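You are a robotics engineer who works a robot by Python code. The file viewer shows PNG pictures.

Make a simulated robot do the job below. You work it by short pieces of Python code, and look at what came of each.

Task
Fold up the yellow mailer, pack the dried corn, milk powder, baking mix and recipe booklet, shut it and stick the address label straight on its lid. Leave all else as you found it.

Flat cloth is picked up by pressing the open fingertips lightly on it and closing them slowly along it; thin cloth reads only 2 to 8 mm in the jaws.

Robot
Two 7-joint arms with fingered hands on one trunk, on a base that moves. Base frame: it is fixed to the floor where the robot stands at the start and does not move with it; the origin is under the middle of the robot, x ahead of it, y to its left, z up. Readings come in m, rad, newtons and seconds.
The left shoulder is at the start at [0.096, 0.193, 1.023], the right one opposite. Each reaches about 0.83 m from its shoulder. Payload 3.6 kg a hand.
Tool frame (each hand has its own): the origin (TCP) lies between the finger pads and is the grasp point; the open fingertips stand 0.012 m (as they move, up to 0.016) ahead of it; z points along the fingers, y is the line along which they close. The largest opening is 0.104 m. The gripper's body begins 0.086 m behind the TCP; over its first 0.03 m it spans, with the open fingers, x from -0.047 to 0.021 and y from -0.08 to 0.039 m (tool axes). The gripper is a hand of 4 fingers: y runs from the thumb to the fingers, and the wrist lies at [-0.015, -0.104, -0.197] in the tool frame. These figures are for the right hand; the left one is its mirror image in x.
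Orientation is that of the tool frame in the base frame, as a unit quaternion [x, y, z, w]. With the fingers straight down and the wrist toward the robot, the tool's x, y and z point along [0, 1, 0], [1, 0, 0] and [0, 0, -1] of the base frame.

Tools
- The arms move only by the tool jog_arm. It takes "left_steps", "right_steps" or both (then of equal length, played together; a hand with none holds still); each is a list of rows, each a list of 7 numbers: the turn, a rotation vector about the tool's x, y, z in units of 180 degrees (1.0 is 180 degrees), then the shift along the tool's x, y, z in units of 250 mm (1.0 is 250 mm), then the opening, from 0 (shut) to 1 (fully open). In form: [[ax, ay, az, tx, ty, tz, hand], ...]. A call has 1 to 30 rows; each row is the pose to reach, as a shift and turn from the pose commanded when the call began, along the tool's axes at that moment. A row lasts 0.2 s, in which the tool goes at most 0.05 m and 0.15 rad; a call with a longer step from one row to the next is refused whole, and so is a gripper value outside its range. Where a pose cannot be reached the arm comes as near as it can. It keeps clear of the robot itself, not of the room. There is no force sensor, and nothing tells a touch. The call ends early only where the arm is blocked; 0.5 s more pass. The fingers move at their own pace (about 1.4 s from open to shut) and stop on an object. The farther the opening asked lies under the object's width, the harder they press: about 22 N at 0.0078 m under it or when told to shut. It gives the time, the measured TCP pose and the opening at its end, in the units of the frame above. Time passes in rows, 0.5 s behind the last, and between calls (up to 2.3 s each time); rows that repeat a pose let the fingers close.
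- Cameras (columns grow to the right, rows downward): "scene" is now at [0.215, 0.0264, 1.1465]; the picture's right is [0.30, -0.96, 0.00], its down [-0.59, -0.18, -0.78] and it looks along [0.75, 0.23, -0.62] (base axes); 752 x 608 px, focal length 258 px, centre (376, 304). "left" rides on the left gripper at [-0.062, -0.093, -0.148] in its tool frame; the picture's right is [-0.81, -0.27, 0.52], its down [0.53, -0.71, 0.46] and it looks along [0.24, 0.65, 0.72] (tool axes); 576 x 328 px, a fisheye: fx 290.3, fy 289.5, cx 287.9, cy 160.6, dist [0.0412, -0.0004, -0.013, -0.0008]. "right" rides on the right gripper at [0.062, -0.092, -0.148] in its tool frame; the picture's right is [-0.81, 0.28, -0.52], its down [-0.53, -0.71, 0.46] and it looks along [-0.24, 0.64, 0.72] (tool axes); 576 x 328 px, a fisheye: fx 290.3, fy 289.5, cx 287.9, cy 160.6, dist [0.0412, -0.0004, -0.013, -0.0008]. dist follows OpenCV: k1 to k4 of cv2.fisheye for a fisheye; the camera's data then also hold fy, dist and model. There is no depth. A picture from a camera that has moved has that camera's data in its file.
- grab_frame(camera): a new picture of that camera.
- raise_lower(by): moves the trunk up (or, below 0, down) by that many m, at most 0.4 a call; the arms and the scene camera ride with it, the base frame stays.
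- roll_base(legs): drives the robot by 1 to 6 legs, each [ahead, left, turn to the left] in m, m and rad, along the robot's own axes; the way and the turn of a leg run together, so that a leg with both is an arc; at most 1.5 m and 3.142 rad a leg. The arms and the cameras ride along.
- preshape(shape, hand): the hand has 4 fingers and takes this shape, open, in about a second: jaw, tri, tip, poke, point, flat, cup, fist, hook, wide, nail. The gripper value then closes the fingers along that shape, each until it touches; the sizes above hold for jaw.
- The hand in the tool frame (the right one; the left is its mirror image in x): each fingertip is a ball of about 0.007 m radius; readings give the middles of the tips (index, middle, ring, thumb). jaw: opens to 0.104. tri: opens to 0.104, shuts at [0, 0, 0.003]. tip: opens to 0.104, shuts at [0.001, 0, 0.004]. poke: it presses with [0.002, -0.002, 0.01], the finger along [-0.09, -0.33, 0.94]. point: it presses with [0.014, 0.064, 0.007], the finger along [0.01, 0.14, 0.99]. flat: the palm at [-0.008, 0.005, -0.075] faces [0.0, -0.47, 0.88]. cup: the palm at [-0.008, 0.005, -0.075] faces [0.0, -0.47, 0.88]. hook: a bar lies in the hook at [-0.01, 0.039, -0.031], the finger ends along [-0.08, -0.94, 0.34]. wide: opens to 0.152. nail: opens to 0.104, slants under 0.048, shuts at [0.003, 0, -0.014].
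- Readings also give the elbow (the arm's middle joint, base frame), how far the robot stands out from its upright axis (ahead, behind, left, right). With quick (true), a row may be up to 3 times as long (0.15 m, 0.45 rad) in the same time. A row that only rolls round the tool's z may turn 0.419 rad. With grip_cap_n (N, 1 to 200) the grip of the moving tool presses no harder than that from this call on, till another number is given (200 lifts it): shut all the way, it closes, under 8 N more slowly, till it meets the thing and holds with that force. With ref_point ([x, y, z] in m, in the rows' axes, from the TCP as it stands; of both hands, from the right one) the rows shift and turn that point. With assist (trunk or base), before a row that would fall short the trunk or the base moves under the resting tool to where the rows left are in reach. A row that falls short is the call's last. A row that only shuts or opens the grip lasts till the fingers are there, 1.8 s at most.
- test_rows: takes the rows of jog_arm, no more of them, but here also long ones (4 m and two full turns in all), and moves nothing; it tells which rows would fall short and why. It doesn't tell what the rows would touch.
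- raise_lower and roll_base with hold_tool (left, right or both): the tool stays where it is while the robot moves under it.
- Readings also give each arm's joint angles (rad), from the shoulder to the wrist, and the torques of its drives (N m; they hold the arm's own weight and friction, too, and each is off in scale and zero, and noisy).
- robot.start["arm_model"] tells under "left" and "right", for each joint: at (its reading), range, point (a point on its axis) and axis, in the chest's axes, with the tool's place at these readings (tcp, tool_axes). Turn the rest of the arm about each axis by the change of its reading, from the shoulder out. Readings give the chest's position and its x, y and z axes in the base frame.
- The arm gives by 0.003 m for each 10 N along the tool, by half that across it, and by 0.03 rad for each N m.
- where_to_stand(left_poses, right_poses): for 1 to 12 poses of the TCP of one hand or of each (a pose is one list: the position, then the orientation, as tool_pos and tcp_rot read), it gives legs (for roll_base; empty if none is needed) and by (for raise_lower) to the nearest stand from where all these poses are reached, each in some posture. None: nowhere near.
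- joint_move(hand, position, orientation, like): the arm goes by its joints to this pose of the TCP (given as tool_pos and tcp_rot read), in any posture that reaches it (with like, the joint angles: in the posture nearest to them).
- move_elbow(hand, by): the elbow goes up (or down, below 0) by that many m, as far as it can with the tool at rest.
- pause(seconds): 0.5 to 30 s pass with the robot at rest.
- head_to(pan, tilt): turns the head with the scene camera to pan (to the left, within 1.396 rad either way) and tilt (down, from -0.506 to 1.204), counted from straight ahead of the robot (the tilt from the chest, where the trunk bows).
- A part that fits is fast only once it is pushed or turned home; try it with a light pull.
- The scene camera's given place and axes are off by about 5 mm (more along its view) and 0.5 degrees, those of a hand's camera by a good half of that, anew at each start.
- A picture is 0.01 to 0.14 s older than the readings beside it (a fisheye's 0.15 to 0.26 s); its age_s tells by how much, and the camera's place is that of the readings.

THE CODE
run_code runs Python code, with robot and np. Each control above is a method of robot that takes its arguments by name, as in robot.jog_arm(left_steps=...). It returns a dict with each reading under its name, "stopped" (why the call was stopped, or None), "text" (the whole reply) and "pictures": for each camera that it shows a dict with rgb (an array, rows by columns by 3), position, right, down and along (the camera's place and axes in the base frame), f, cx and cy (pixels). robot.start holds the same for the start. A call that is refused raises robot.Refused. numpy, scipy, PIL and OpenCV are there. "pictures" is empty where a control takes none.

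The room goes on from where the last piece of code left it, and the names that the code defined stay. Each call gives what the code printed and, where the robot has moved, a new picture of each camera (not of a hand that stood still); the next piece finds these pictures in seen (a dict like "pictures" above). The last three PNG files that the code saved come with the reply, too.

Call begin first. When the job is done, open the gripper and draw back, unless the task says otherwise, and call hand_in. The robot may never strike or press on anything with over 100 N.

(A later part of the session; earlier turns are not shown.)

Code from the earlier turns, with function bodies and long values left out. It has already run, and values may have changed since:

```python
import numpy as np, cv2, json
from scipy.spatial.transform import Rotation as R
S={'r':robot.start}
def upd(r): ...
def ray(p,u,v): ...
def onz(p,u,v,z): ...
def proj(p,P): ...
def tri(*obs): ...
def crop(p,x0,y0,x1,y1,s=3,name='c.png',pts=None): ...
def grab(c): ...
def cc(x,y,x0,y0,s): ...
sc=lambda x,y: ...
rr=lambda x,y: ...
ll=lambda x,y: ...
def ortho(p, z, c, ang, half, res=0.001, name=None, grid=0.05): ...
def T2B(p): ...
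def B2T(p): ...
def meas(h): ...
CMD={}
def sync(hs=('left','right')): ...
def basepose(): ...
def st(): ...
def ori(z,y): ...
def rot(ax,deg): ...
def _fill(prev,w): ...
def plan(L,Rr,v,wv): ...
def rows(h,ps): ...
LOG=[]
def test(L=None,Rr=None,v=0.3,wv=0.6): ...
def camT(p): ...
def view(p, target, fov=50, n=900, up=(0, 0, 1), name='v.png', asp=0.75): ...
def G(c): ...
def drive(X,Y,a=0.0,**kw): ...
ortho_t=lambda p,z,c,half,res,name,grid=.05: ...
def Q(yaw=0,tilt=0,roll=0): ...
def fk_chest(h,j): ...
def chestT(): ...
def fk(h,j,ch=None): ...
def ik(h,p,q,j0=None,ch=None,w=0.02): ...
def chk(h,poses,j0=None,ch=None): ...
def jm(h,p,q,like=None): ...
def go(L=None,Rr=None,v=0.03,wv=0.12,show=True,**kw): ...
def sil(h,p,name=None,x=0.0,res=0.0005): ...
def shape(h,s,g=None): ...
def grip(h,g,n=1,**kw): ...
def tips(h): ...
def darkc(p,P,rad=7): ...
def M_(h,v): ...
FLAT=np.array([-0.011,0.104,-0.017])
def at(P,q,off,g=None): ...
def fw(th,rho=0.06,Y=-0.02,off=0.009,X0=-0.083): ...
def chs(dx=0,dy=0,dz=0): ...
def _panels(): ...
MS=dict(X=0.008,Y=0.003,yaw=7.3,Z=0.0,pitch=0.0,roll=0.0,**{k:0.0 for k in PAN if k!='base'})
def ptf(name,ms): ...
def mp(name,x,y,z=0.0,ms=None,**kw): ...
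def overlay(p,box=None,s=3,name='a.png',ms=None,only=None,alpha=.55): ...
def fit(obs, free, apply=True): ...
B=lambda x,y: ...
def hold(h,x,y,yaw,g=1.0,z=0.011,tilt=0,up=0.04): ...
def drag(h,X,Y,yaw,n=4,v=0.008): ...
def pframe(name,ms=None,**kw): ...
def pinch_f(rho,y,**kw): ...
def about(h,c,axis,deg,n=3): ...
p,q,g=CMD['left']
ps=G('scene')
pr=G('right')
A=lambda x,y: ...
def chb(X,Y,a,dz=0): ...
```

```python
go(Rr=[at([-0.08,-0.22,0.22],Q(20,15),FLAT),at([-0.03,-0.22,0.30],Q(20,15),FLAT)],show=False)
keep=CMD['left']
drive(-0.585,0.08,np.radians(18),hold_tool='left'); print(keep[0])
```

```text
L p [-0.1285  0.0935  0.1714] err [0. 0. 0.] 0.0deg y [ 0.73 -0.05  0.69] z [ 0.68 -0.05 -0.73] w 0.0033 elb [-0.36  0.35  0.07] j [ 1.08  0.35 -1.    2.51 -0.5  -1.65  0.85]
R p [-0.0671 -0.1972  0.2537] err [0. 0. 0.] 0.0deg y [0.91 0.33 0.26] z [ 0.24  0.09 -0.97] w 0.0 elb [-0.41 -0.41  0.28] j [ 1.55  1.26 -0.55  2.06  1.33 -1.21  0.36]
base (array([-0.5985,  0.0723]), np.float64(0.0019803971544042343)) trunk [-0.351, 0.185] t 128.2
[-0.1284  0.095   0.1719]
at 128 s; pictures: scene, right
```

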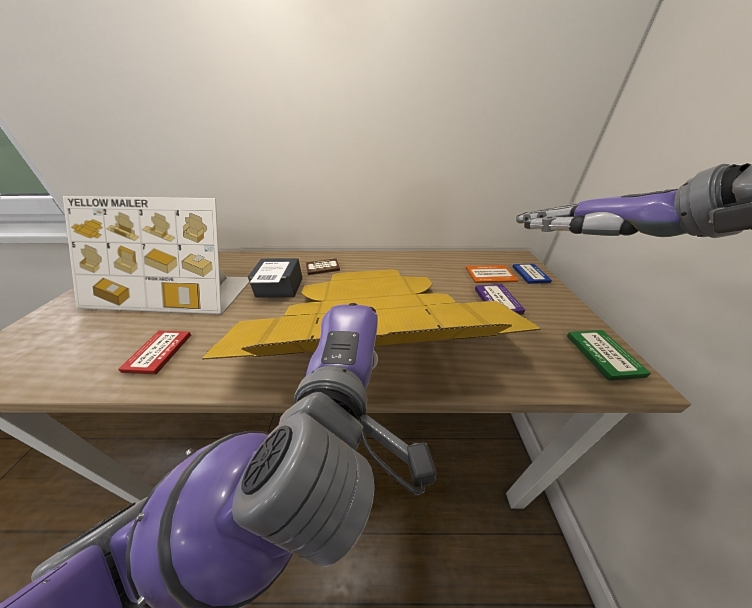

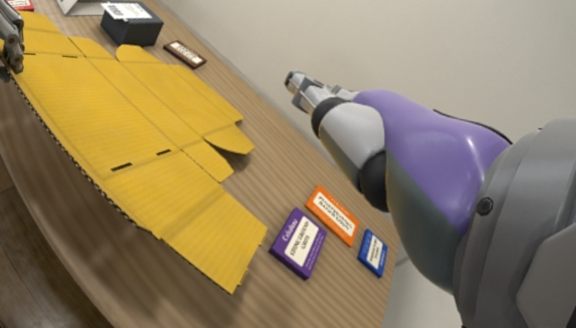

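```python
print(LOG[-1][-700:])
r=upd(robot.roll_base(legs=[[0,0,0.32]],hold_tool='left')); sync(); st()
q=Q(65,15)
path=[at([0.15,-0.14,0.20],q,FLAT),at([0.165,-0.13,0.03],q,FLAT),at([0.17,0.04,0.016],q,FLAT),at([0.16,0.05,0.12],Q(80,15),FLAT),at([0.06,0.06,0.19],Q(90,15),FLAT)]
chk('right',path); r=test(Rr=path)
```

```text
1.0547]
right_tcp_rot: [0.235, 0.963, 0.126, 0.028]
right_width: 0.0
right_shape: flat
right_fingertips: [[0.0121, 0.0967, -0.0248], [-0.0113, 0.1058, -0.0197], [-0.032, 0.0939, -0.02], [0.0407, 0.0557, -0.047]]
right_joint angles: [1.553, 1.264, -0.55, 2.059, 1.332, -1.213, 0.363]
right_joint torques: [8.57, 6.55, 6.21, -2.53, -0.2, 1.15, 0.01]
right_elbow: [0.6797, -0.5834, 1.0822]
trunk travel left (down, up): [-0.351, 0.185]
robot x, y, heading: [0.2168, -0.3507, 0.742]
stands out: [0.635, 0.273, 0.355, 0.56]
chest position: [0.2628, -0.3096, 1.1287]
chest axes: [[0.625, 0.5793, -0.5233], [-0.6797, 0.7335, 0.0003], [0.384, 0.3555, 0.8522]]
head pan, tilt: [-0.002, 0.651]
cut short: leg 1
L p [-0.128   0.0939  0.1711] err [0. 0. 0.] 0.0deg y [ 0.73 -0.05  0.68] z [ 0.68 -0.05 -0.73] w 0.0024 elb [-0.4   0.34  0.07] j [ 1.16  0.09 -1.15  2.29 -0.42 -1.48  0.81]
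R p [-0.0078 -0.0161  0.2541] err [0. 0. 0.] 0.0deg y [0.76 0.6  0.25] z [ 0.19  0.16 -0.97] w 0.0 elb [-0.27 -0.33  0.28] j [ 1.56  1.26 -0.55  2.06  1.33 -1.22  0.36]
base (array([-0.5984,  0.075 ]), np.float64(0.3279803971544043)) trunk [-0.35, 0.186] t 131.2
r [ 0.099 -0.222  0.157] e 0.0001 0.0 j [ 1.64  1.02 -0.37  0.72  1.68 -1.59 -1.24] marg 0.42 elb [-0.22 -0.28  0.26] wr [ 0.05 -0.37  0.32]
r [ 0.114 -0.212 -0.013] e 0.0050 1.6 j [ 1.61  0.8  -0.39  0.2   1.66 -1.39 -1.71] marg 0.16 elb [-0.19 -0.22  0.23] wr [ 0.05 -0.35  0.15]
r [ 0.119 -0.042 -0.027] e 0.0000 0.0 j [ 1.33  0.7  -0.42  0.86  1.61 -1.12 -1.2 ] marg 0.83 elb [-0.22 -0.21  0.16] wr [ 0.07 -0.19  0.14]
r [ 0.132 -0.043  0.077] e 0.0001 0.0 j [ 1.75  0.63 -0.5   0.47  1.58 -1.49 -1.44] marg 0.43 elb [-0.17 -0.17  0.25] wr [ 0.12 -0.19  0.24]
r [ 0.049 -0.036  0.147] e 0.0000 0.0 j [ 1.53  0.85 -0.42  1.15  1.76 -1.61 -1.11] marg 0.39 elb [-0.21 -0.24  0.22] wr [ 0.06 -0.19  0.31]
right hand would fall short: row 2 (row 2: the arm is stretched; short by 0.03 m and 0.0 rad; another posture of the arm reaches the last pose; with assist the robot looks for a place from which the rows are in reach)
right fingertips at the last pose, as now bent (base frame): [[0.699, 0.061, 0.996], [0.71, 0.084, 0.994], [0.733, 0.089, 0.992], [0.708, 0.008, 1.008]]
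at 131 s; pictures: scene, right
```

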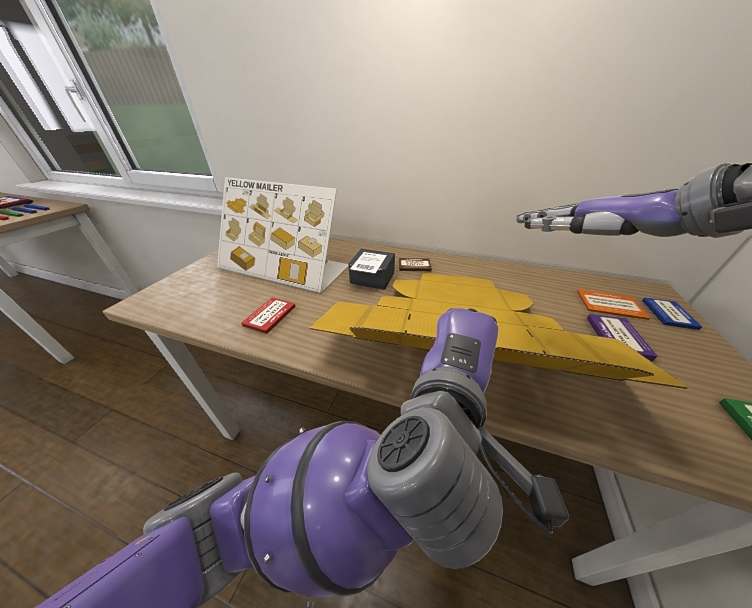

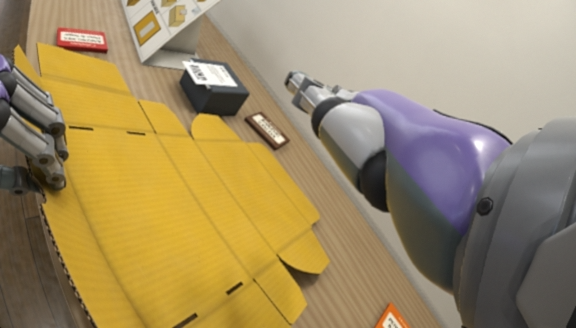

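```python
drive(-0.555,0.075,0.328,hold_tool='left')
r=upd(robot.head_to(pan=-0.33,tilt=0.65))
q=Q(70,8)
path=[at([0.17,-0.12,0.20],q,FLAT),at([0.185,-0.125,0.03],q,FLAT)]
r=test(Rr=path)
go(Rr=[path[0],at([0.185,-0.125,0.09],q,FLAT)]); print(tips('right'))
```

```text
L p [-0.1294  0.0928  0.1711] err [0. 0. 0.] 0.0deg y [ 0.73 -0.05  0.68] z [ 0.68 -0.05 -0.73] w 0.0024 elb [-0.38  0.34  0.06] j [ 1.1   0.1  -1.22  2.42 -0.51 -1.57  0.78]
R p [ 0.0325 -0.0153  0.254 ] err [0. 0. 0.] 0.0deg y [0.76 0.6  0.25] z [ 0.19  0.16 -0.97] w 0.0 elb [-0.22 -0.33  0.28] j [ 1.56  1.26 -0.55  2.06  1.33 -1.22  0.36]
base (array([-0.5553,  0.0709]), np.float64(0.3239803971544043)) trunk [-0.35, 0.186] t 132.9
every row is in reach
right fingertips at the last pose, as now bent (base frame): [[0.912, 0.015, 0.838], [0.929, 0.033, 0.834], [0.953, 0.03, 0.833], [0.902, -0.036, 0.855]]
L p [-0.1291  0.0937  0.1716] err [0.0002 0.0009 0.0005] 0.0deg y [ 0.73 -0.05  0.68] z [ 0.68 -0.05 -0.73] w 0.0025 elb [-0.38  0.34  0.06] j [ 1.1   0.1  -1.22  2.42 -0.51 -1.57  0.78]
R p [ 0.1413 -0.2192  0.0607] err [ 0.001  -0.0034  0.002 ] 0.3deg y [0.33 0.93 0.14] z [ 0.05  0.13 -0.99] w 0.0 elb [-0.16 -0.25  0.25] j [ 1.64  0.93 -0.54  0.52  1.66 -1.53 -1.47]
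base (array([-0.5551,  0.0708]), np.float64(0.3239803971544043)) trunk [-0.35, 0.186] t 137.7
[[ 0.161  -0.1281  0.0985]
 [ 0.1863 -0.1269  0.0948]
 [ 0.2018 -0.145   0.0935]
 [ 0.1192 -0.1595  0.1148]]
at 138 s; pictures: scene, right
```

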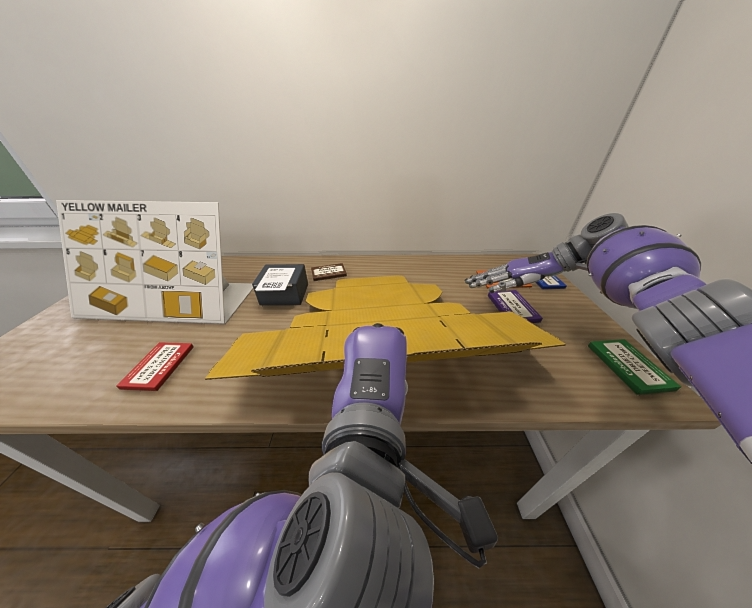

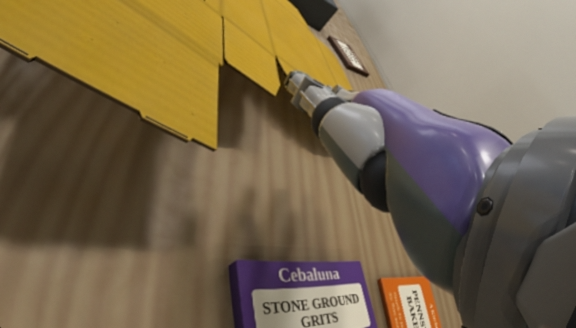

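```python
go(Rr=[at([0.19,-0.125,0.016],q,FLAT)],v=0.015,show=False); pr=G('right'); overlay(pr,(0,0,400,250),3,'a.png')
print(tips('right'))
go(Rr=[at([0.19,0.0,0.015],q,FLAT)],v=0.015); print(tips('right'))
```

```text
NOTE {'right hand out of reach, approached as far as the arm can': 'row 4 (row 4: the arm is stretched; short by 0.016 m and 0.0 rad)'}
L p [-0.1291  0.0934  0.1717] err [0.0003 0.0006 0.0006] 0.0deg y [ 0.73 -0.05  0.68] z [ 0.68 -0.05 -0.73] w 0.0024 elb [-0.38  0.34  0.06] j [ 1.1   0.1  -1.22  2.42 -0.51 -1.57  0.78]
R p [ 0.1425 -0.2174  0.016 ] err [0. 0. 0.] 0.0deg y [0.34 0.93 0.14] z [ 0.05  0.13 -0.99] w 0.0 elb [-0.15 -0.23  0.24] j [ 1.67  0.85 -0.54  0.3   1.63 -1.49 -1.64]
base (array([-0.5551,  0.0708]), np.float64(0.3239803971544043)) trunk [-0.35, 0.186] t 138.8
[[ 0.1625 -0.1266  0.0543]
 [ 0.1878 -0.1255  0.0506]
 [ 0.2032 -0.1436  0.0492]
 [ 0.1207 -0.1579  0.0704]]
L p [-0.1303  0.095   0.1704] err [-0.001   0.0022 -0.0007] 0.2deg y [ 0.73 -0.05  0.68] z [ 0.68 -0.05 -0.73] w 0.0028 elb [-0.38  0.34  0.05] j [ 1.1   0.1  -1.22  2.42 -0.51 -1.58  0.78]
R p [ 0.1438 -0.0902 -0.0178] err [-0.0015  0.0006 -0.0015] 0.7deg y [0.34 0.93 0.15] z [ 0.05  0.14 -0.99] w 0.0 elb [-0.18 -0.23  0.19] j [ 1.39  0.82 -0.56  0.85  1.69 -1.23 -1.24]
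base (array([-0.5551,  0.071 ]), np.float64(0.3239803971544043)) trunk [-0.35, 0.186] t 141.1
[[ 0.1641  0.0016  0.0233]
 [ 0.1892  0.0011  0.0159]
 [ 0.205  -0.017   0.0158]
 [ 0.1214 -0.0314  0.0361]]
at 141 s; pictures: scene, right, a.png
```

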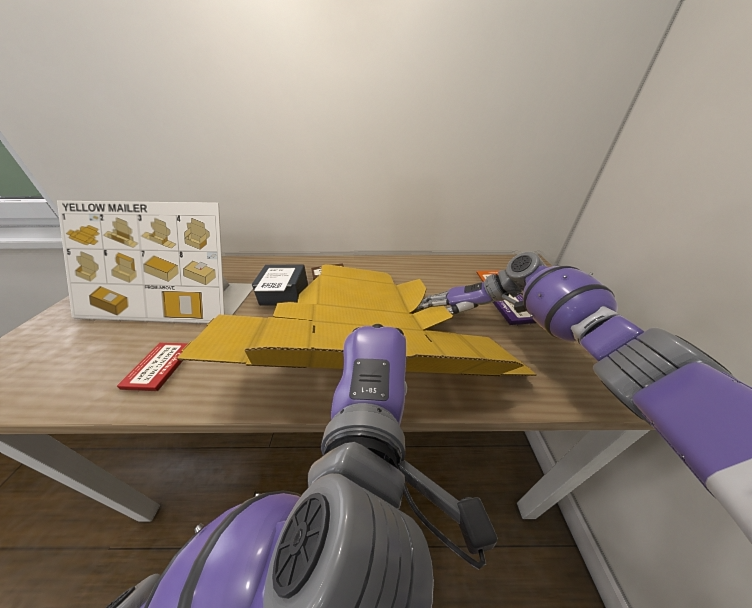

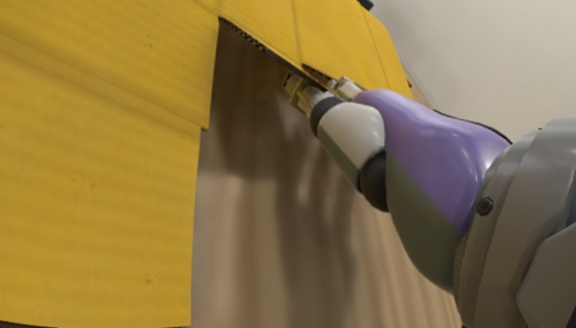

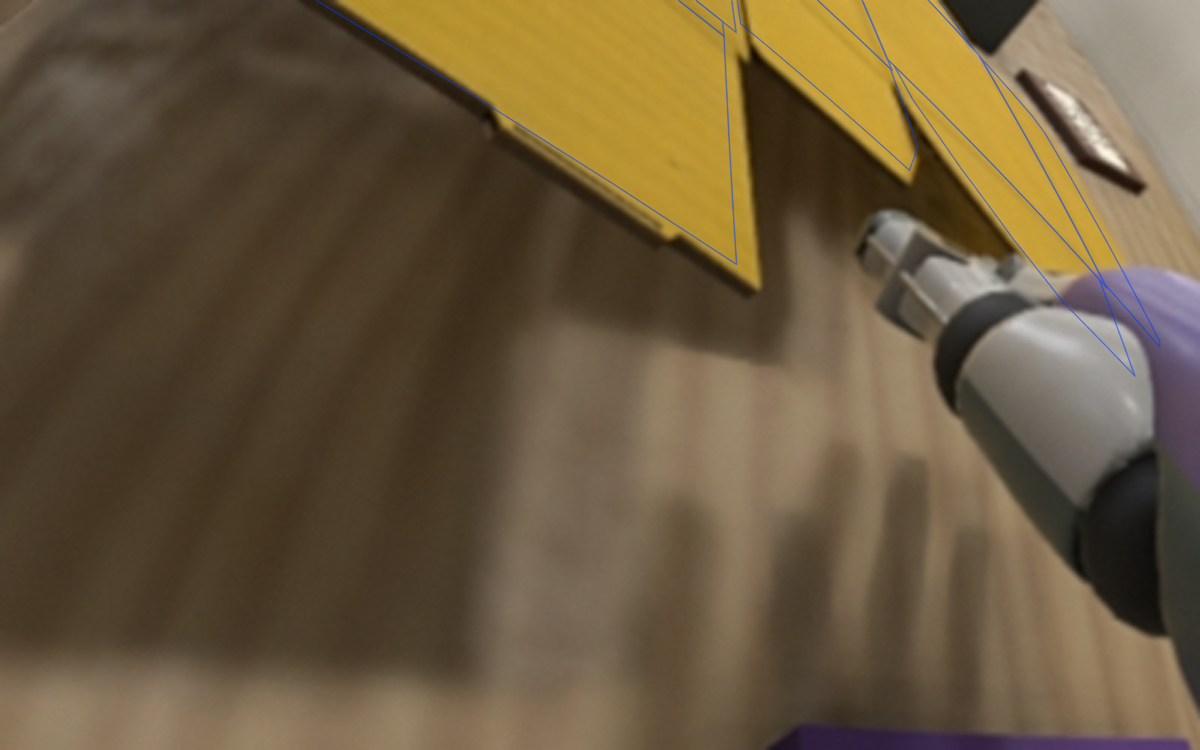

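```python
_go=go
def go(*a,**k):
    if not _go(*a,**k): raise RuntimeError('move fell short')
ps,pl=G('scene'),G('left'); crop(ps,160,230,600,400,3,'a.png'); crop(pl,0,0,576,328,2,'b.png')
```

```text
at 141 s; pictures: a.png, b.png
```

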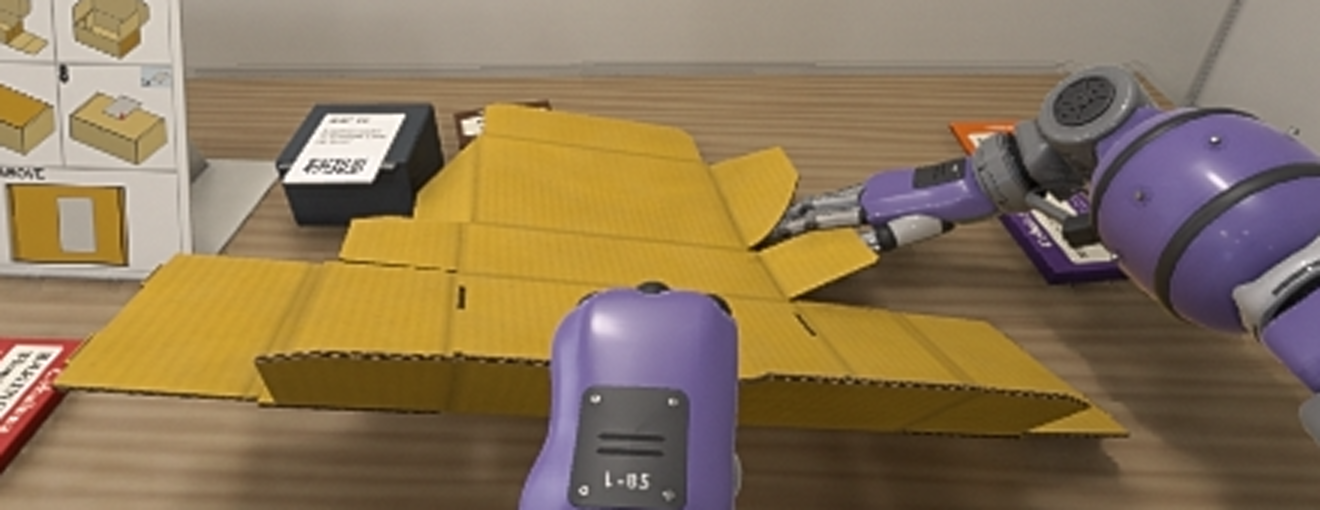

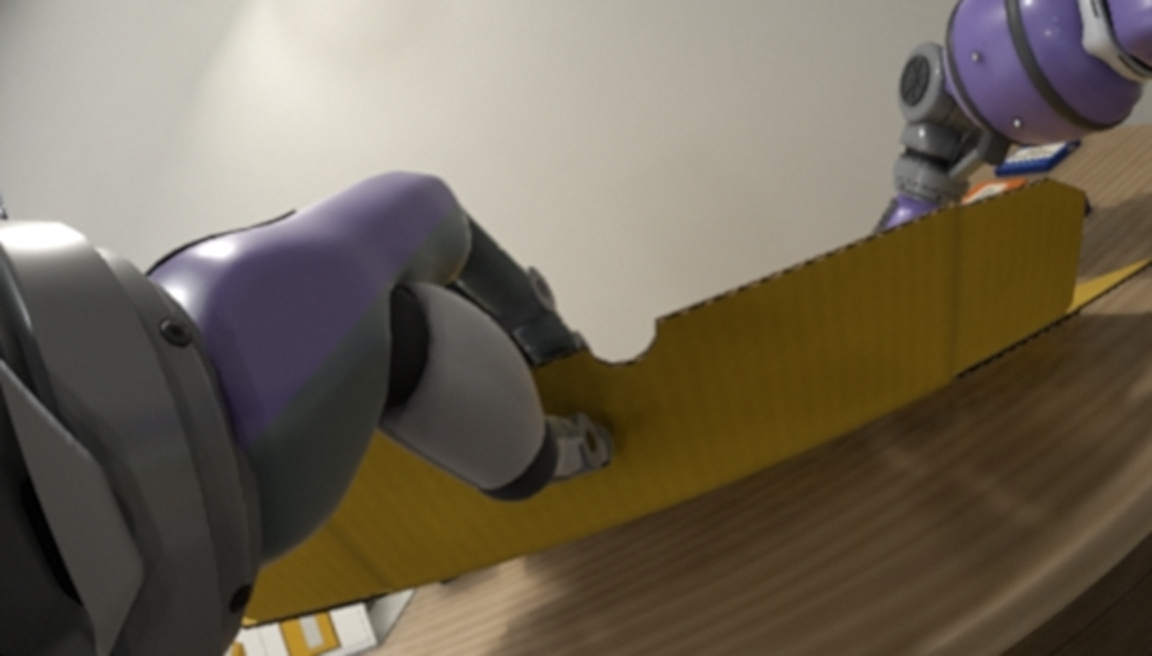

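```python
p,ql,g=CMD['left']
go(L=[(p+[-0.003,-0.003,-0.06],),([-0.135,0.085,0.046],)],Rr=[at([0.19,0.0,0.02],q,FLAT),at([0.19,0.0,0.035],Q(72,14),FLAT)],v=0.01,wv=.04)
ps=G('scene'); crop(ps,160,230,600,450,3,'a.png')
```

```text
L p [-0.1347  0.0846  0.045 ] err [ 0.0003 -0.0004 -0.001 ] 0.4deg y [ 0.73 -0.05  0.69] z [ 0.68 -0.05 -0.73] w 0.0031 elb [-0.45  0.37  0.03] j [ 0.91  0.27 -1.37  2.2  -0.79 -1.25  1.09]
R p [ 0.1487 -0.0887 -0.0084] err [-0.0009 -0.     -0.0017] 0.5deg y [0.31 0.92 0.24] z [ 0.08  0.22 -0.97] w 0.0 elb [-0.17 -0.23  0.18] j [ 1.4   0.8  -0.51  0.78  1.75 -1.26 -1.35]
base (array([-0.5551,  0.0708]), np.float64(0.3239803971544043)) trunk [-0.35, 0.186] t 144.5
at 145 s; pictures: scene, right, left, a.png
```

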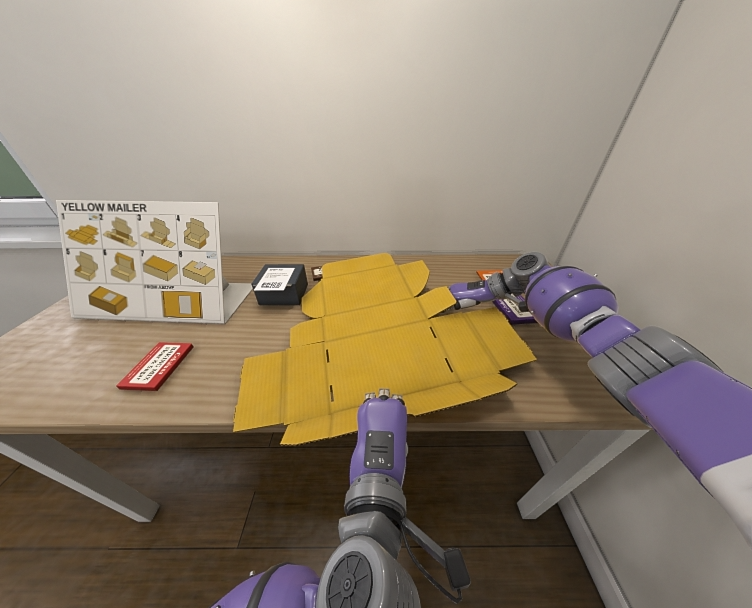

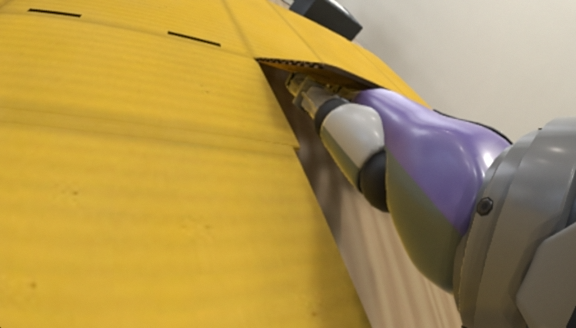

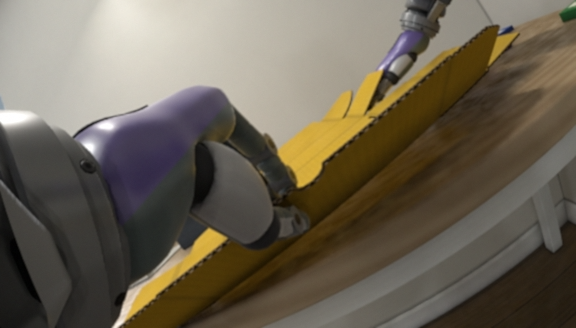

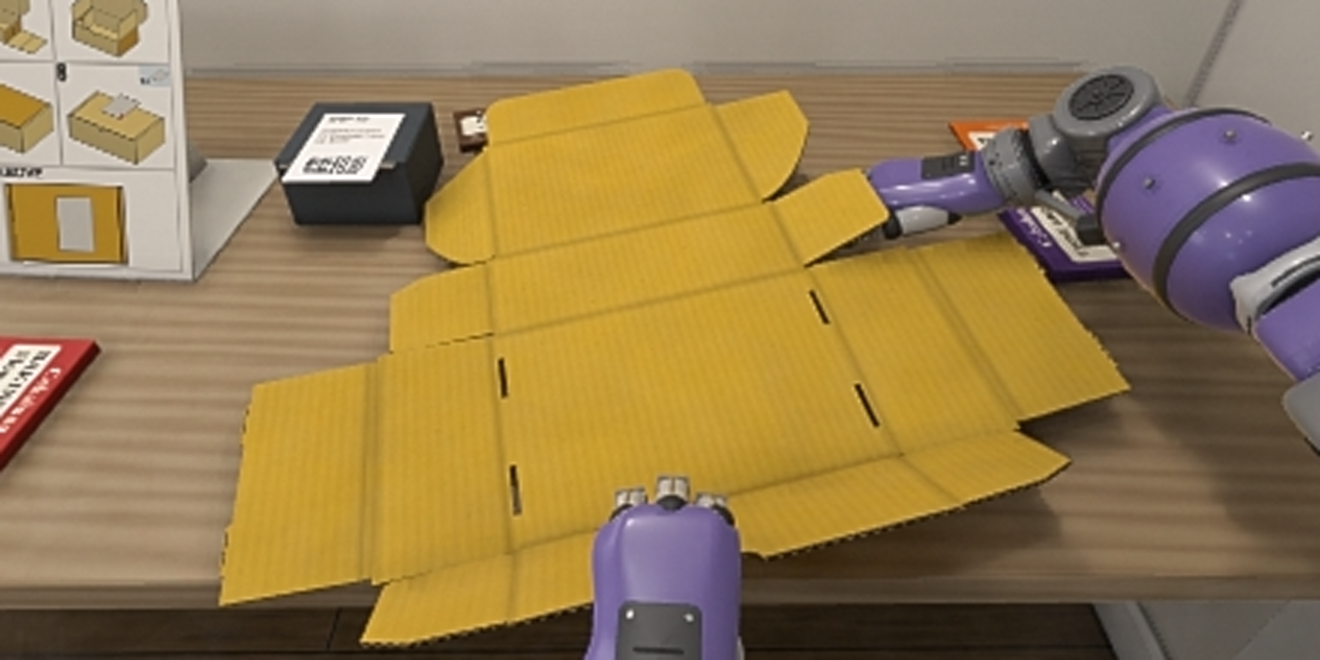

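```python
A=lambda x,y:(ps,*cc(x,y,160,230,3))
MS.update(Z=0.01,pitch=-5,f=35,yaw=12)
fit([(*A(220,603),'iL',-.075,.2905),(*A(1130,387),'iR',-.075,-.2905),(*A(1005,234),'iR',.075,-.2905),(*A(255,386),'iL',.075,.2905),(*A(820,306),'base',.043,-.1185),(*A(867,404),'base',-.043,-.1185),(*A(503,377),'base',.043,.1185),(*A(516,490),'base',-.043,.1185),
 (*A(361,642),'efL',-.144,.199),(*A(1070,461),'efR',-.144,-.199),(*A(490,101),'t',.39,.107),(*A(688,70),'t',.39,-.107),(*A(764,203),'lid',.162,-.1135),(*A(491,262),'lid',.162,.1135),(*A(886,218),'ebR',.084,-.199),(*A(790,90),'dR',.289,-.187)],['X','Y','Z','yaw','pitch','roll','f','ebR','dR','b'])
def inpanel(n,P):
    M,t=ptf(n,MS); return (np.array(P)-t)@M
print(inpanel('b',tips('right')))
overlay(ps,(160,230,600,450),3,'a.png');
```

```text
{'X': -0.0092, 'Y': 0.084, 'Z': 0.0281, 'yaw': 12.6235, 'pitch': -6.523, 'roll': -4.3341, 'f': 39.5397, 'ebR': 30.257, 'dR': 17.6144, 'b': -1.2944} res [ 0.8  0.7 -0.7  0.6  0.3  0.2  0.9  1.2 -0.6  0.5 -0.3  0.1 -0.2 -0.7 -0.6 -1.4 -1.  -0.3  1.2  0.5 -1.4  0.7 -0.6 -0.3 -1.1  0.8  1.8 -1.7  1.4
 -0.8 -0.4  0.1]
[[ 0.1514 -0.1202 -0.0148]
 [ 0.1759 -0.1222 -0.0228]
 [ 0.1886 -0.1422 -0.0262]
 [ 0.1062 -0.1454 -0.0026]]
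at 145 s; pictures: a.png
```

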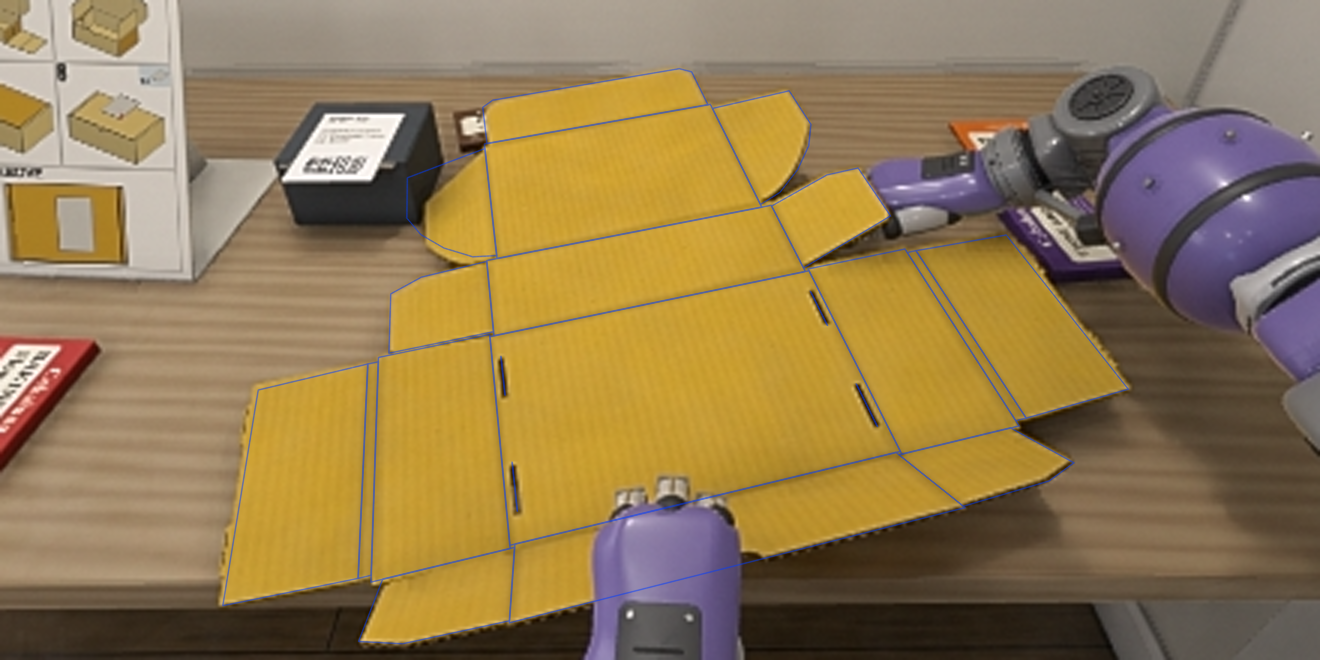

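```python
p,ql,g=CMD['left']
go(L=[(p+[0,0,0.008],ql,0.35),(None,),(p+[-0.045,0,0.06],ql,0.35)],v=0.015,show=False)
P=mp('base',0.02,0.0); print(P)
path=[([-0.10,0.10,0.17],Q(-20,25),0.7),([P[0],P[1],0.09],Q(-45,0),0.7),([P[0],P[1],0.010],Q(-45,0),0.7)]
chk('left',path); r=test(L=path)
go(L=path[:2])
```

```text
[0.0102 0.0884 0.0328]
l [-0.1   0.1   0.17] e 0.0000 0.0 j [ 1.29  0.12 -0.9   2.3   0.25 -1.6   0.58] marg 0.21 elb [-0.33  0.36  0.1 ] wr [-0.26  0.17  0.3 ]
l [0.01  0.088 0.09 ] e 0.0000 0.0 j [ 1.53 -0.11 -0.78  1.37  0.77 -1.46 -0.13] marg 0.29 elb [-0.27  0.31  0.16] wr [-0.05  0.17  0.29]
l [0.01  0.088 0.01 ] e 0.0000 0.0 j [ 1.41 -0.09 -0.84  1.3   0.72 -1.3  -0.2 ] marg 0.31 elb [-0.29  0.31  0.13] wr [-0.05  0.17  0.21]
every row is in reach
left fingertips at the last pose, as now bent (base frame): [[0.68, 0.065, 0.806], [0.681, 0.082, 0.806], [0.681, 0.098, 0.81], [0.629, 0.073, 0.807]]
L p [0.0098 0.0876 0.0896] err [-0.0004 -0.0008 -0.0004] 0.2deg y [ 0.71 -0.71  0.  ] z [ 0.  0. -1.] w 0.0739 elb [-0.27  0.34  0.18] j [ 1.64 -0.02 -0.96  1.36  0.93 -1.34 -0.03]
R p [ 0.1485 -0.0889 -0.0087] err [-0.0011 -0.0002 -0.002 ] 0.5deg y [0.31 0.92 0.24] z [ 0.08  0.22 -0.97] w 0.0 elb [-0.17 -0.23  0.18] j [ 1.4   0.8  -0.51  0.78  1.75 -1.26 -1.35]
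base (array([-0.5552,  0.0709]), np.float64(0.3239803971544043)) trunk [-0.35, 0.186] t 149.3
at 149 s; pictures: scene, right, left
```

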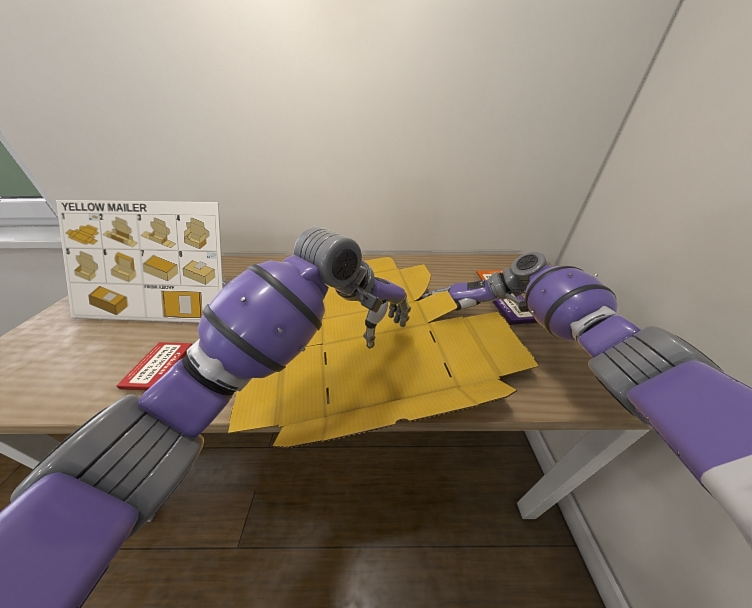

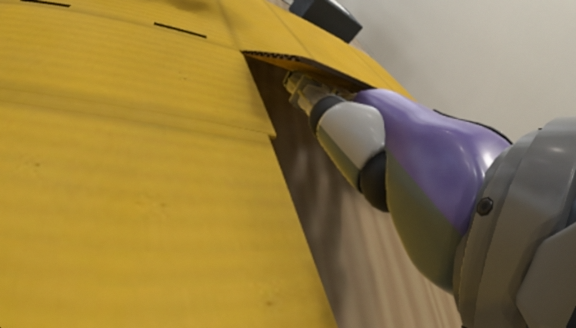

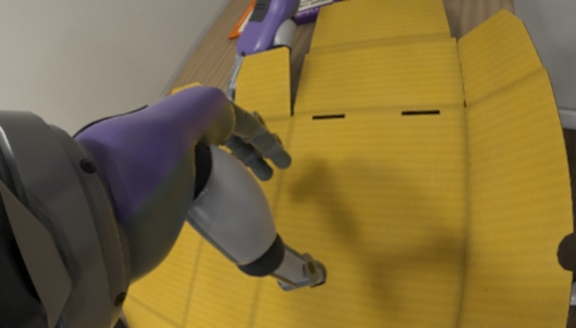

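```python
go(L=[([0.01,0.088,0.045],)],Rr=[at([0.185,0.015,0.035],Q(72,18),FLAT)],v=0.01,wv=.04,show=False)
go(L=[([0.008,0.088,0.010],)],Rr=[at([0.18,0.02,0.04],Q(72,20),FLAT)],v=0.008,wv=.04)
ps=G('scene'); crop(ps,260,230,600,450,4,'a.png')
```

```text
L p [0.0103 0.0896 0.0147] err [0.0023 0.0016 0.0047] 1.1deg y [ 0.71 -0.7   0.02] z [ 0.02 -0.01 -1.  ] w 0.0726 elb [-0.28  0.34  0.15] j [ 1.51  0.   -1.01  1.33  0.85 -1.2  -0.08]
R p [ 0.141  -0.0647 -0.0147] err [-0.0001 -0.0007 -0.0032] 0.7deg y [0.29 0.9  0.33] z [ 0.1   0.31 -0.94] w 0.0 elb [-0.18 -0.23  0.17] j [ 1.3   0.79 -0.44  0.86  1.82 -1.21 -1.36]
base (array([-0.5551,  0.0708]), np.float64(0.3239803971544043)) trunk [-0.35, 0.186] t 152.3
at 153 s; pictures: scene, right, left, a.png
```

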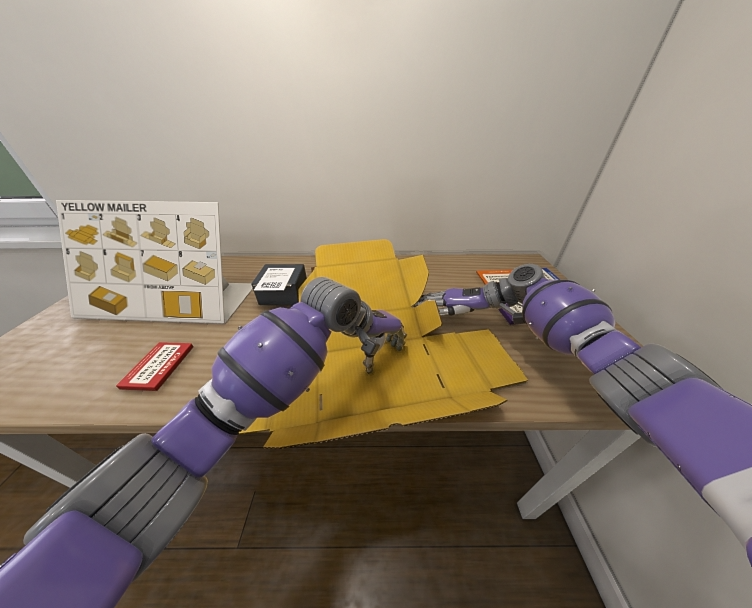

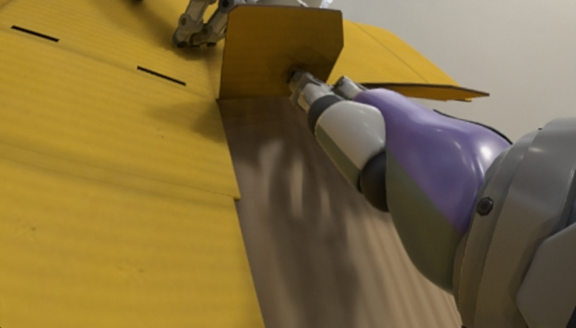

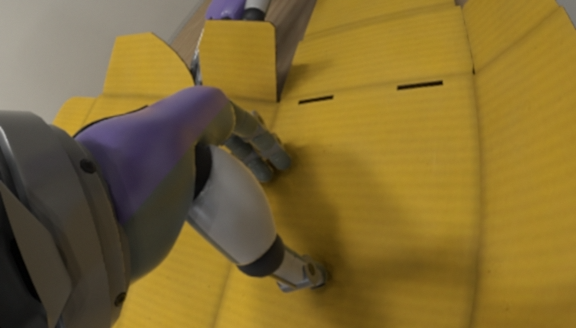

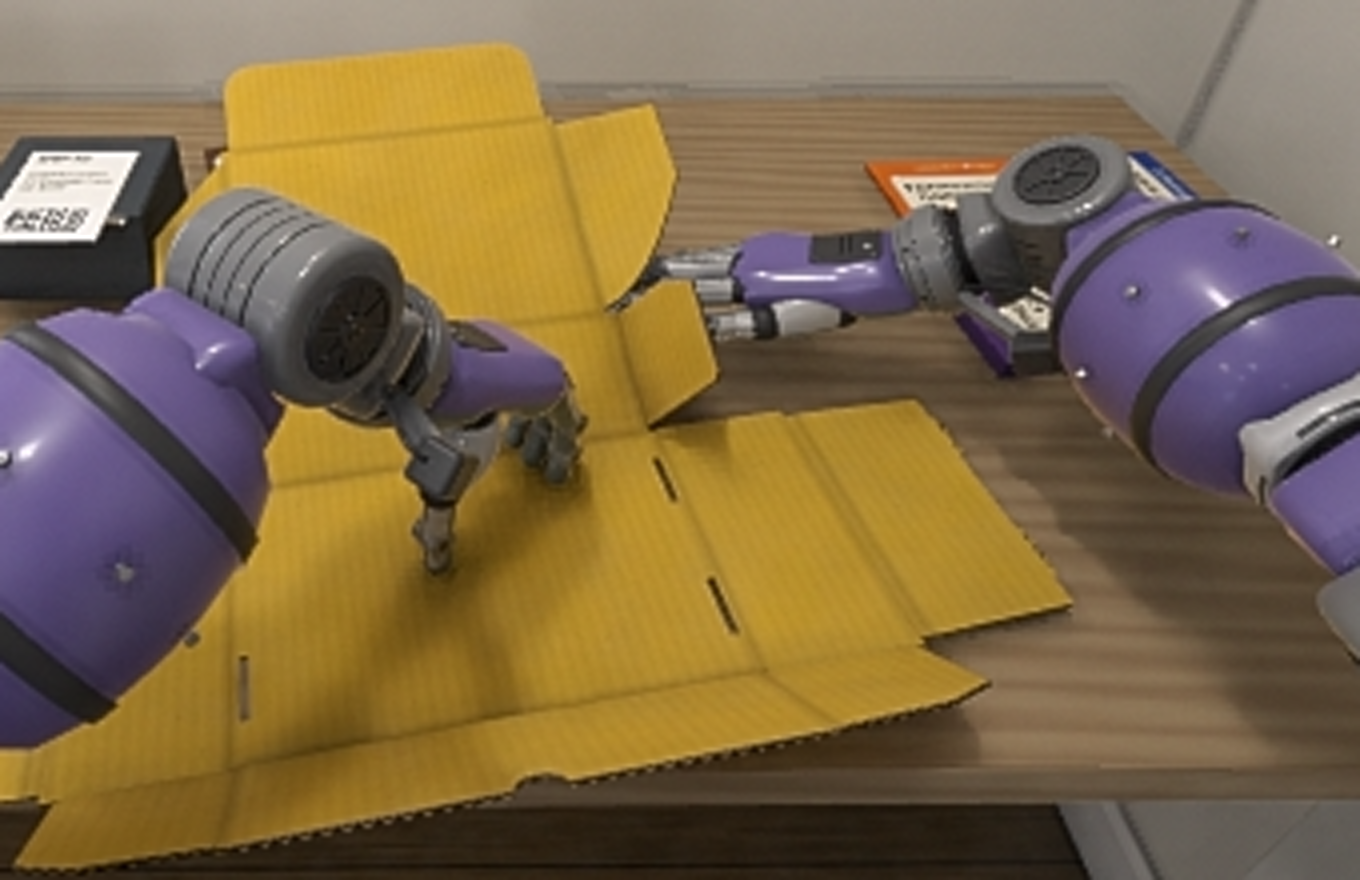

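```python
A=lambda x,y:(ps,*cc(x,y,260,230,4)); pr=G('right'); pl=G('left')
MS.update(Z=0,pitch=0,roll=0,b=20,ebR=65)
fit([(*A(1071,603),'iR',-.075,-.2905),(*A(917,401),'iR',.075,-.2905),(*A(665,478),'base',.043,-.1185),(*A(723,604),'base',-.043,-.1185),(*A(244,688),'base',-.043,.1185),
 (*A(990,683),'efR',-.144,-.199),(*A(15,864),'efL',-.144,.199),(*A(229,72),'t',.39,.107),(*A(521,45),'t',.39,-.107),(*A(607,308),'lid',.162,-.1135),(*A(718,376),'ebR',.084,-.199),(*A(651,103),'dR',.289,-.187),
 (pl,316,100,'base',.043,-.1185),(pl,420,85,'base',-.043,-.1185),(pl,275,22,'ebR',.084,-.199),(pl,206,20,'ebR',.144,-.199),(pl,115,37,'dR',.289,-.187),(pr,489,94,'dR',.289,-.187),(pr,232,6,'ebR',.084,-.199)],['X','Y','yaw','f','ebR','dR','b','lid'])
print(inpanel('lid',tips('right')))
```

```text
{'X': -0.0228, 'Y': 0.0994, 'yaw': 10.7309, 'f': 40.5849, 'ebR': 72.1268, 'dR': 42.7687, 'b': 27.2133, 'lid': -4.9627} res [-1.8  0.5 -2.   1.1 -0.4  1.1 -0.6  0.7  1.  -0.4 -0.6 -0.2  1.3  0.1 -0.1  1.   0.1  1.9 -0.8  1.9  0.7  1.3 -0.2  0.1  0.7  0.1  0.4 -0.5 -0.8
  0.5 -0.7  0.6 -0.1 -0.8  1.7  0.  -0.4  0.9]
[[ 0.1671 -0.1164 -0.0084]
 [ 0.1899 -0.1152 -0.0134]
 [ 0.2014 -0.1356 -0.0217]
 [ 0.1274 -0.138   0.0258]]
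at 153 s; pictures: none, as the robot has not moved
```

```python
def qlid(ang,yaw,tilt): return rot('z',MS['yaw'])*rot('y',-ang)*Q(yaw,tilt)
q1=qlid(24,63,26)
path=[at([0.19,0.025,0.044],q1,FLAT),at(mp('lid',.21,-.045,-0.016),q1,FLAT)]
for w in path: print(inpanel('lid',w[0]+w[1].apply(np.array(S['r']['right_fingertips']))), 'cam',w[0]+w[1].apply([.062,-.092,-.148]))
chk('right',path); r=test(Rr=path)
```

```text
[[ 0.1791 -0.1136 -0.016 ]
 [ 0.2016 -0.1121 -0.0098]
 [ 0.2164 -0.1317 -0.0141]
 [ 0.129  -0.1383 -0.006 ]] cam [ 0.0563 -0.1784  0.0035]
[[ 0.1864 -0.0459 -0.0198]
 [ 0.2089 -0.0444 -0.0137]
 [ 0.2238 -0.0639 -0.0179]
 [ 0.1363 -0.0706 -0.0098]] cam [ 0.0518 -0.1104  0.0027]
r [ 0.184 -0.049 -0.031] e 0.0001 0.0 j [ 1.34  0.61 -0.23  0.47  1.99 -1.23 -2.13] marg 0.44 elb [-0.17 -0.18  0.15] wr [ 0.1  -0.24  0.06]
r [ 0.179  0.019 -0.032] e 0.0000 0.0 j [ 1.24  0.55 -0.25  0.74  1.95 -1.05 -1.98] marg 0.71 elb [-0.19 -0.17  0.12] wr [ 0.1  -0.17  0.06]
every row is in reach
right fingertips at the last pose, as now bent (base frame): [[0.764, 0.173, 0.835], [0.778, 0.194, 0.846], [0.803, 0.194, 0.848], [0.761, 0.124, 0.82]]
at 153 s; pictures: scene
```

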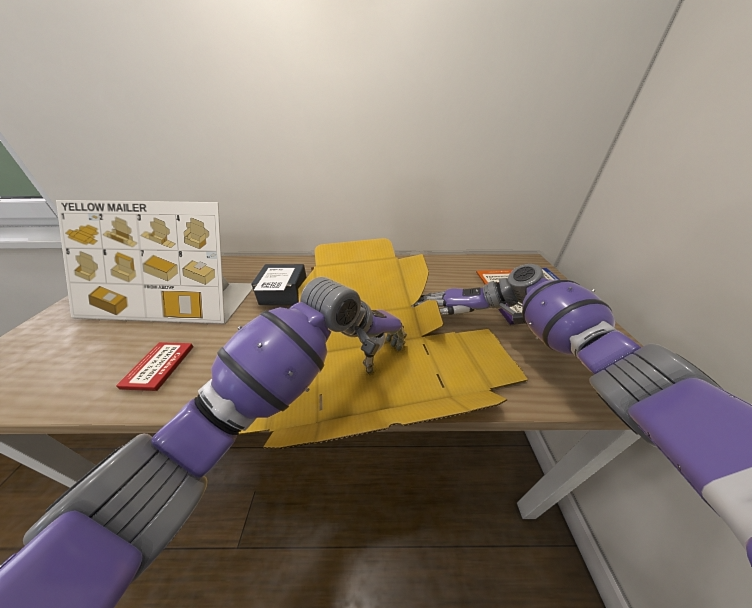

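```python
keep=dict(CMD)
drive(-0.465,0.06,0.324,hold_tool='both'); print(keep['left'][0],keep['right'][0],S['r']['left_joint torques'])
q1=qlid(22,84,20)
path=[at([0.185,0.022,0.042],Q(90,20),FLAT),at([0.185,0.022,0.042],q1,FLAT),at(mp('lid',.21,-.045,-0.016),q1,FLAT)]
for w in path: print(inpanel('lid',w[0]+w[1].apply(np.array(S['r']['right_fingertips']))), 'cam',w[0]+w[1].apply([.062,-.092,-.148]))
chk('right',path); r=test(Rr=path)
```

```text
L p [0.0074 0.0876 0.015 ] err [0. 0. 0.] 0.0deg y [ 0.71 -0.7   0.02] z [ 0.02 -0.01 -1.  ] w 0.0731 elb [-0.24  0.38  0.12] j [ 1.37  0.19 -1.05  1.79  0.77 -1.31  0.13]
R p [ 0.1379 -0.0654 -0.0152] err [0. 0. 0.] 0.0deg y [0.29 0.9  0.33] z [ 0.1   0.31 -0.95] w 0.0959 elb [-0.17 -0.32  0.16] j [ 0.87  1.02 -0.36  1.46  1.92 -0.95 -1.15]
base (array([-0.4693,  0.0614]), np.float64(0.3319803971544043)) trunk [-0.351, 0.185] t 156.4
[0.008 0.088 0.01 ] [ 0.1411 -0.064  -0.0115] [9.09, -2.84, 1.59, 1.67, 0.67, -0.36, 0.01]
[[ 0.1755 -0.1214  0.0007]
 [ 0.1975 -0.1126 -0.0091]
 [ 0.2138 -0.1284 -0.0193]
 [ 0.1456 -0.1586  0.0217]] cam [ 0.112  -0.207   0.0981]
[[ 0.1729 -0.1234 -0.0082]
 [ 0.1962 -0.1126 -0.0091]
 [ 0.2164 -0.1268 -0.0124]
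 [ 0.1405 -0.1634  0.    ]] cam [ 0.1174 -0.2148  0.0578]
[[ 0.1861 -0.0537 -0.0123]
 [ 0.2093 -0.0429 -0.0131]
 [ 0.2295 -0.0571 -0.0164]
 [ 0.1537 -0.0937 -0.004 ]] cam [ 0.1179 -0.1438  0.0591]
r [ 0.174 -0.07  -0.01 ] e 0.0000 0.0 j [ 1.3   0.81 -0.48  0.89  1.9  -1.45 -1.54] marg 0.56 elb [-0.1  -0.25  0.17] wr [ 0.19 -0.24  0.14]
r [ 0.202 -0.067 -0.013] e 0.0000 0.0 j [ 1.2   0.8  -0.37  0.94  1.93 -1.33 -1.92] marg 0.68 elb [-0.11 -0.25  0.15] wr [ 0.18 -0.24  0.12]
r [ 0.203  0.004 -0.012] e 0.0000 0.0 j [ 1.21  0.72 -0.43  1.06  1.85 -1.21 -1.79] marg 0.80 elb [-0.11 -0.23  0.14] wr [ 0.18 -0.17  0.13]
every row is in reach
right fingertips at the last pose, as now bent (base frame): [[0.774, 0.17, 0.844], [0.779, 0.194, 0.852], [0.802, 0.201, 0.857], [0.786, 0.119, 0.839]]
at 156 s; pictures: scene, left
```

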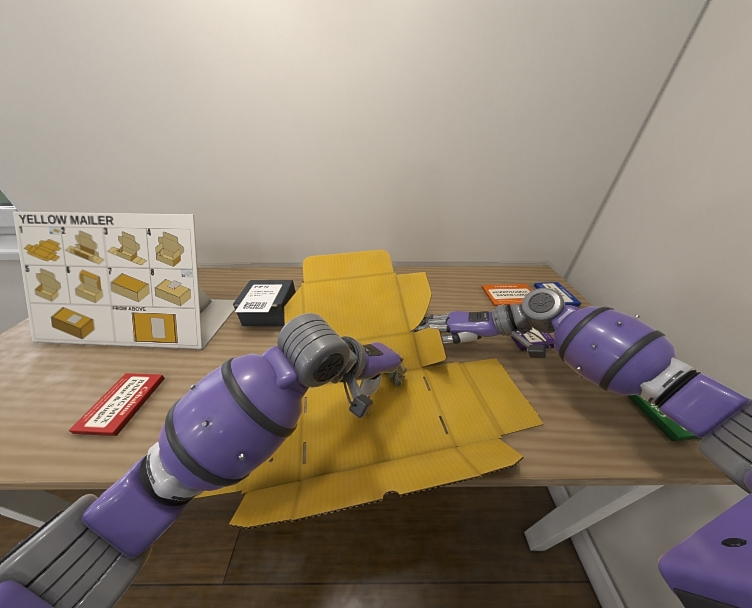

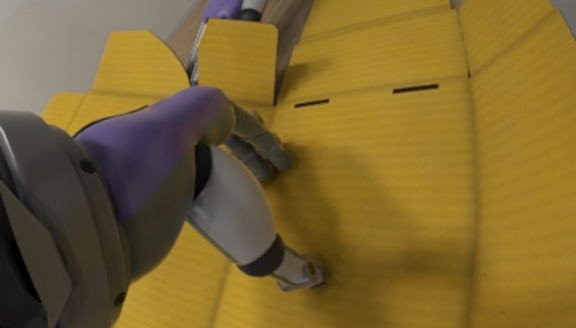

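```python
CMD['left']=(keep['left'][0]+[-.002,-.001,0],keep['left'][1],keep['left'][2]); CMD['right']=(keep['right'][0]+[-.002,-.001,0],keep['right'][1],keep['right'][2])
go(Rr=[at([0.185,0.024,0.042],Q(88,20),FLAT),at([0.19,0.03,0.042],q1,FLAT),at(mp('lid',.225,-.035,-0.016),q1,FLAT)],v=0.01,wv=0.05)
ps=G('scene'); overlay(ps,(260,230,600,450),4,'a.png'); print(S['r']['left_joint torques'])
```

```text
L p [0.0062 0.0867 0.0144] err [ 0.0002 -0.0003  0.0044] 0.5deg y [ 0.71 -0.71  0.01] z [ 0.01 -0.   -1.  ] w 0.07 elb [-0.24  0.38  0.12] j [ 1.37  0.19 -1.06  1.78  0.78 -1.32  0.13]
R p [ 0.214   0.0183 -0.008 ] err [-0.0003  0.0014 -0.0014] 0.1deg y [-0.21  0.91  0.35] z [ 0.32  0.41 -0.86] w 0.0 elb [-0.1  -0.21  0.15] j [ 1.27  0.68 -0.46  1.    1.84 -1.21 -1.8 ]
base (array([-0.4693,  0.0614]), np.float64(0.3319803971544043)) trunk [-0.351, 0.185] t 161.5
[10.58, -1.76, 2.99, 1.57, 0.08, -0.27, -0.11]
at 161 s; pictures: scene, right, left, a.png
```

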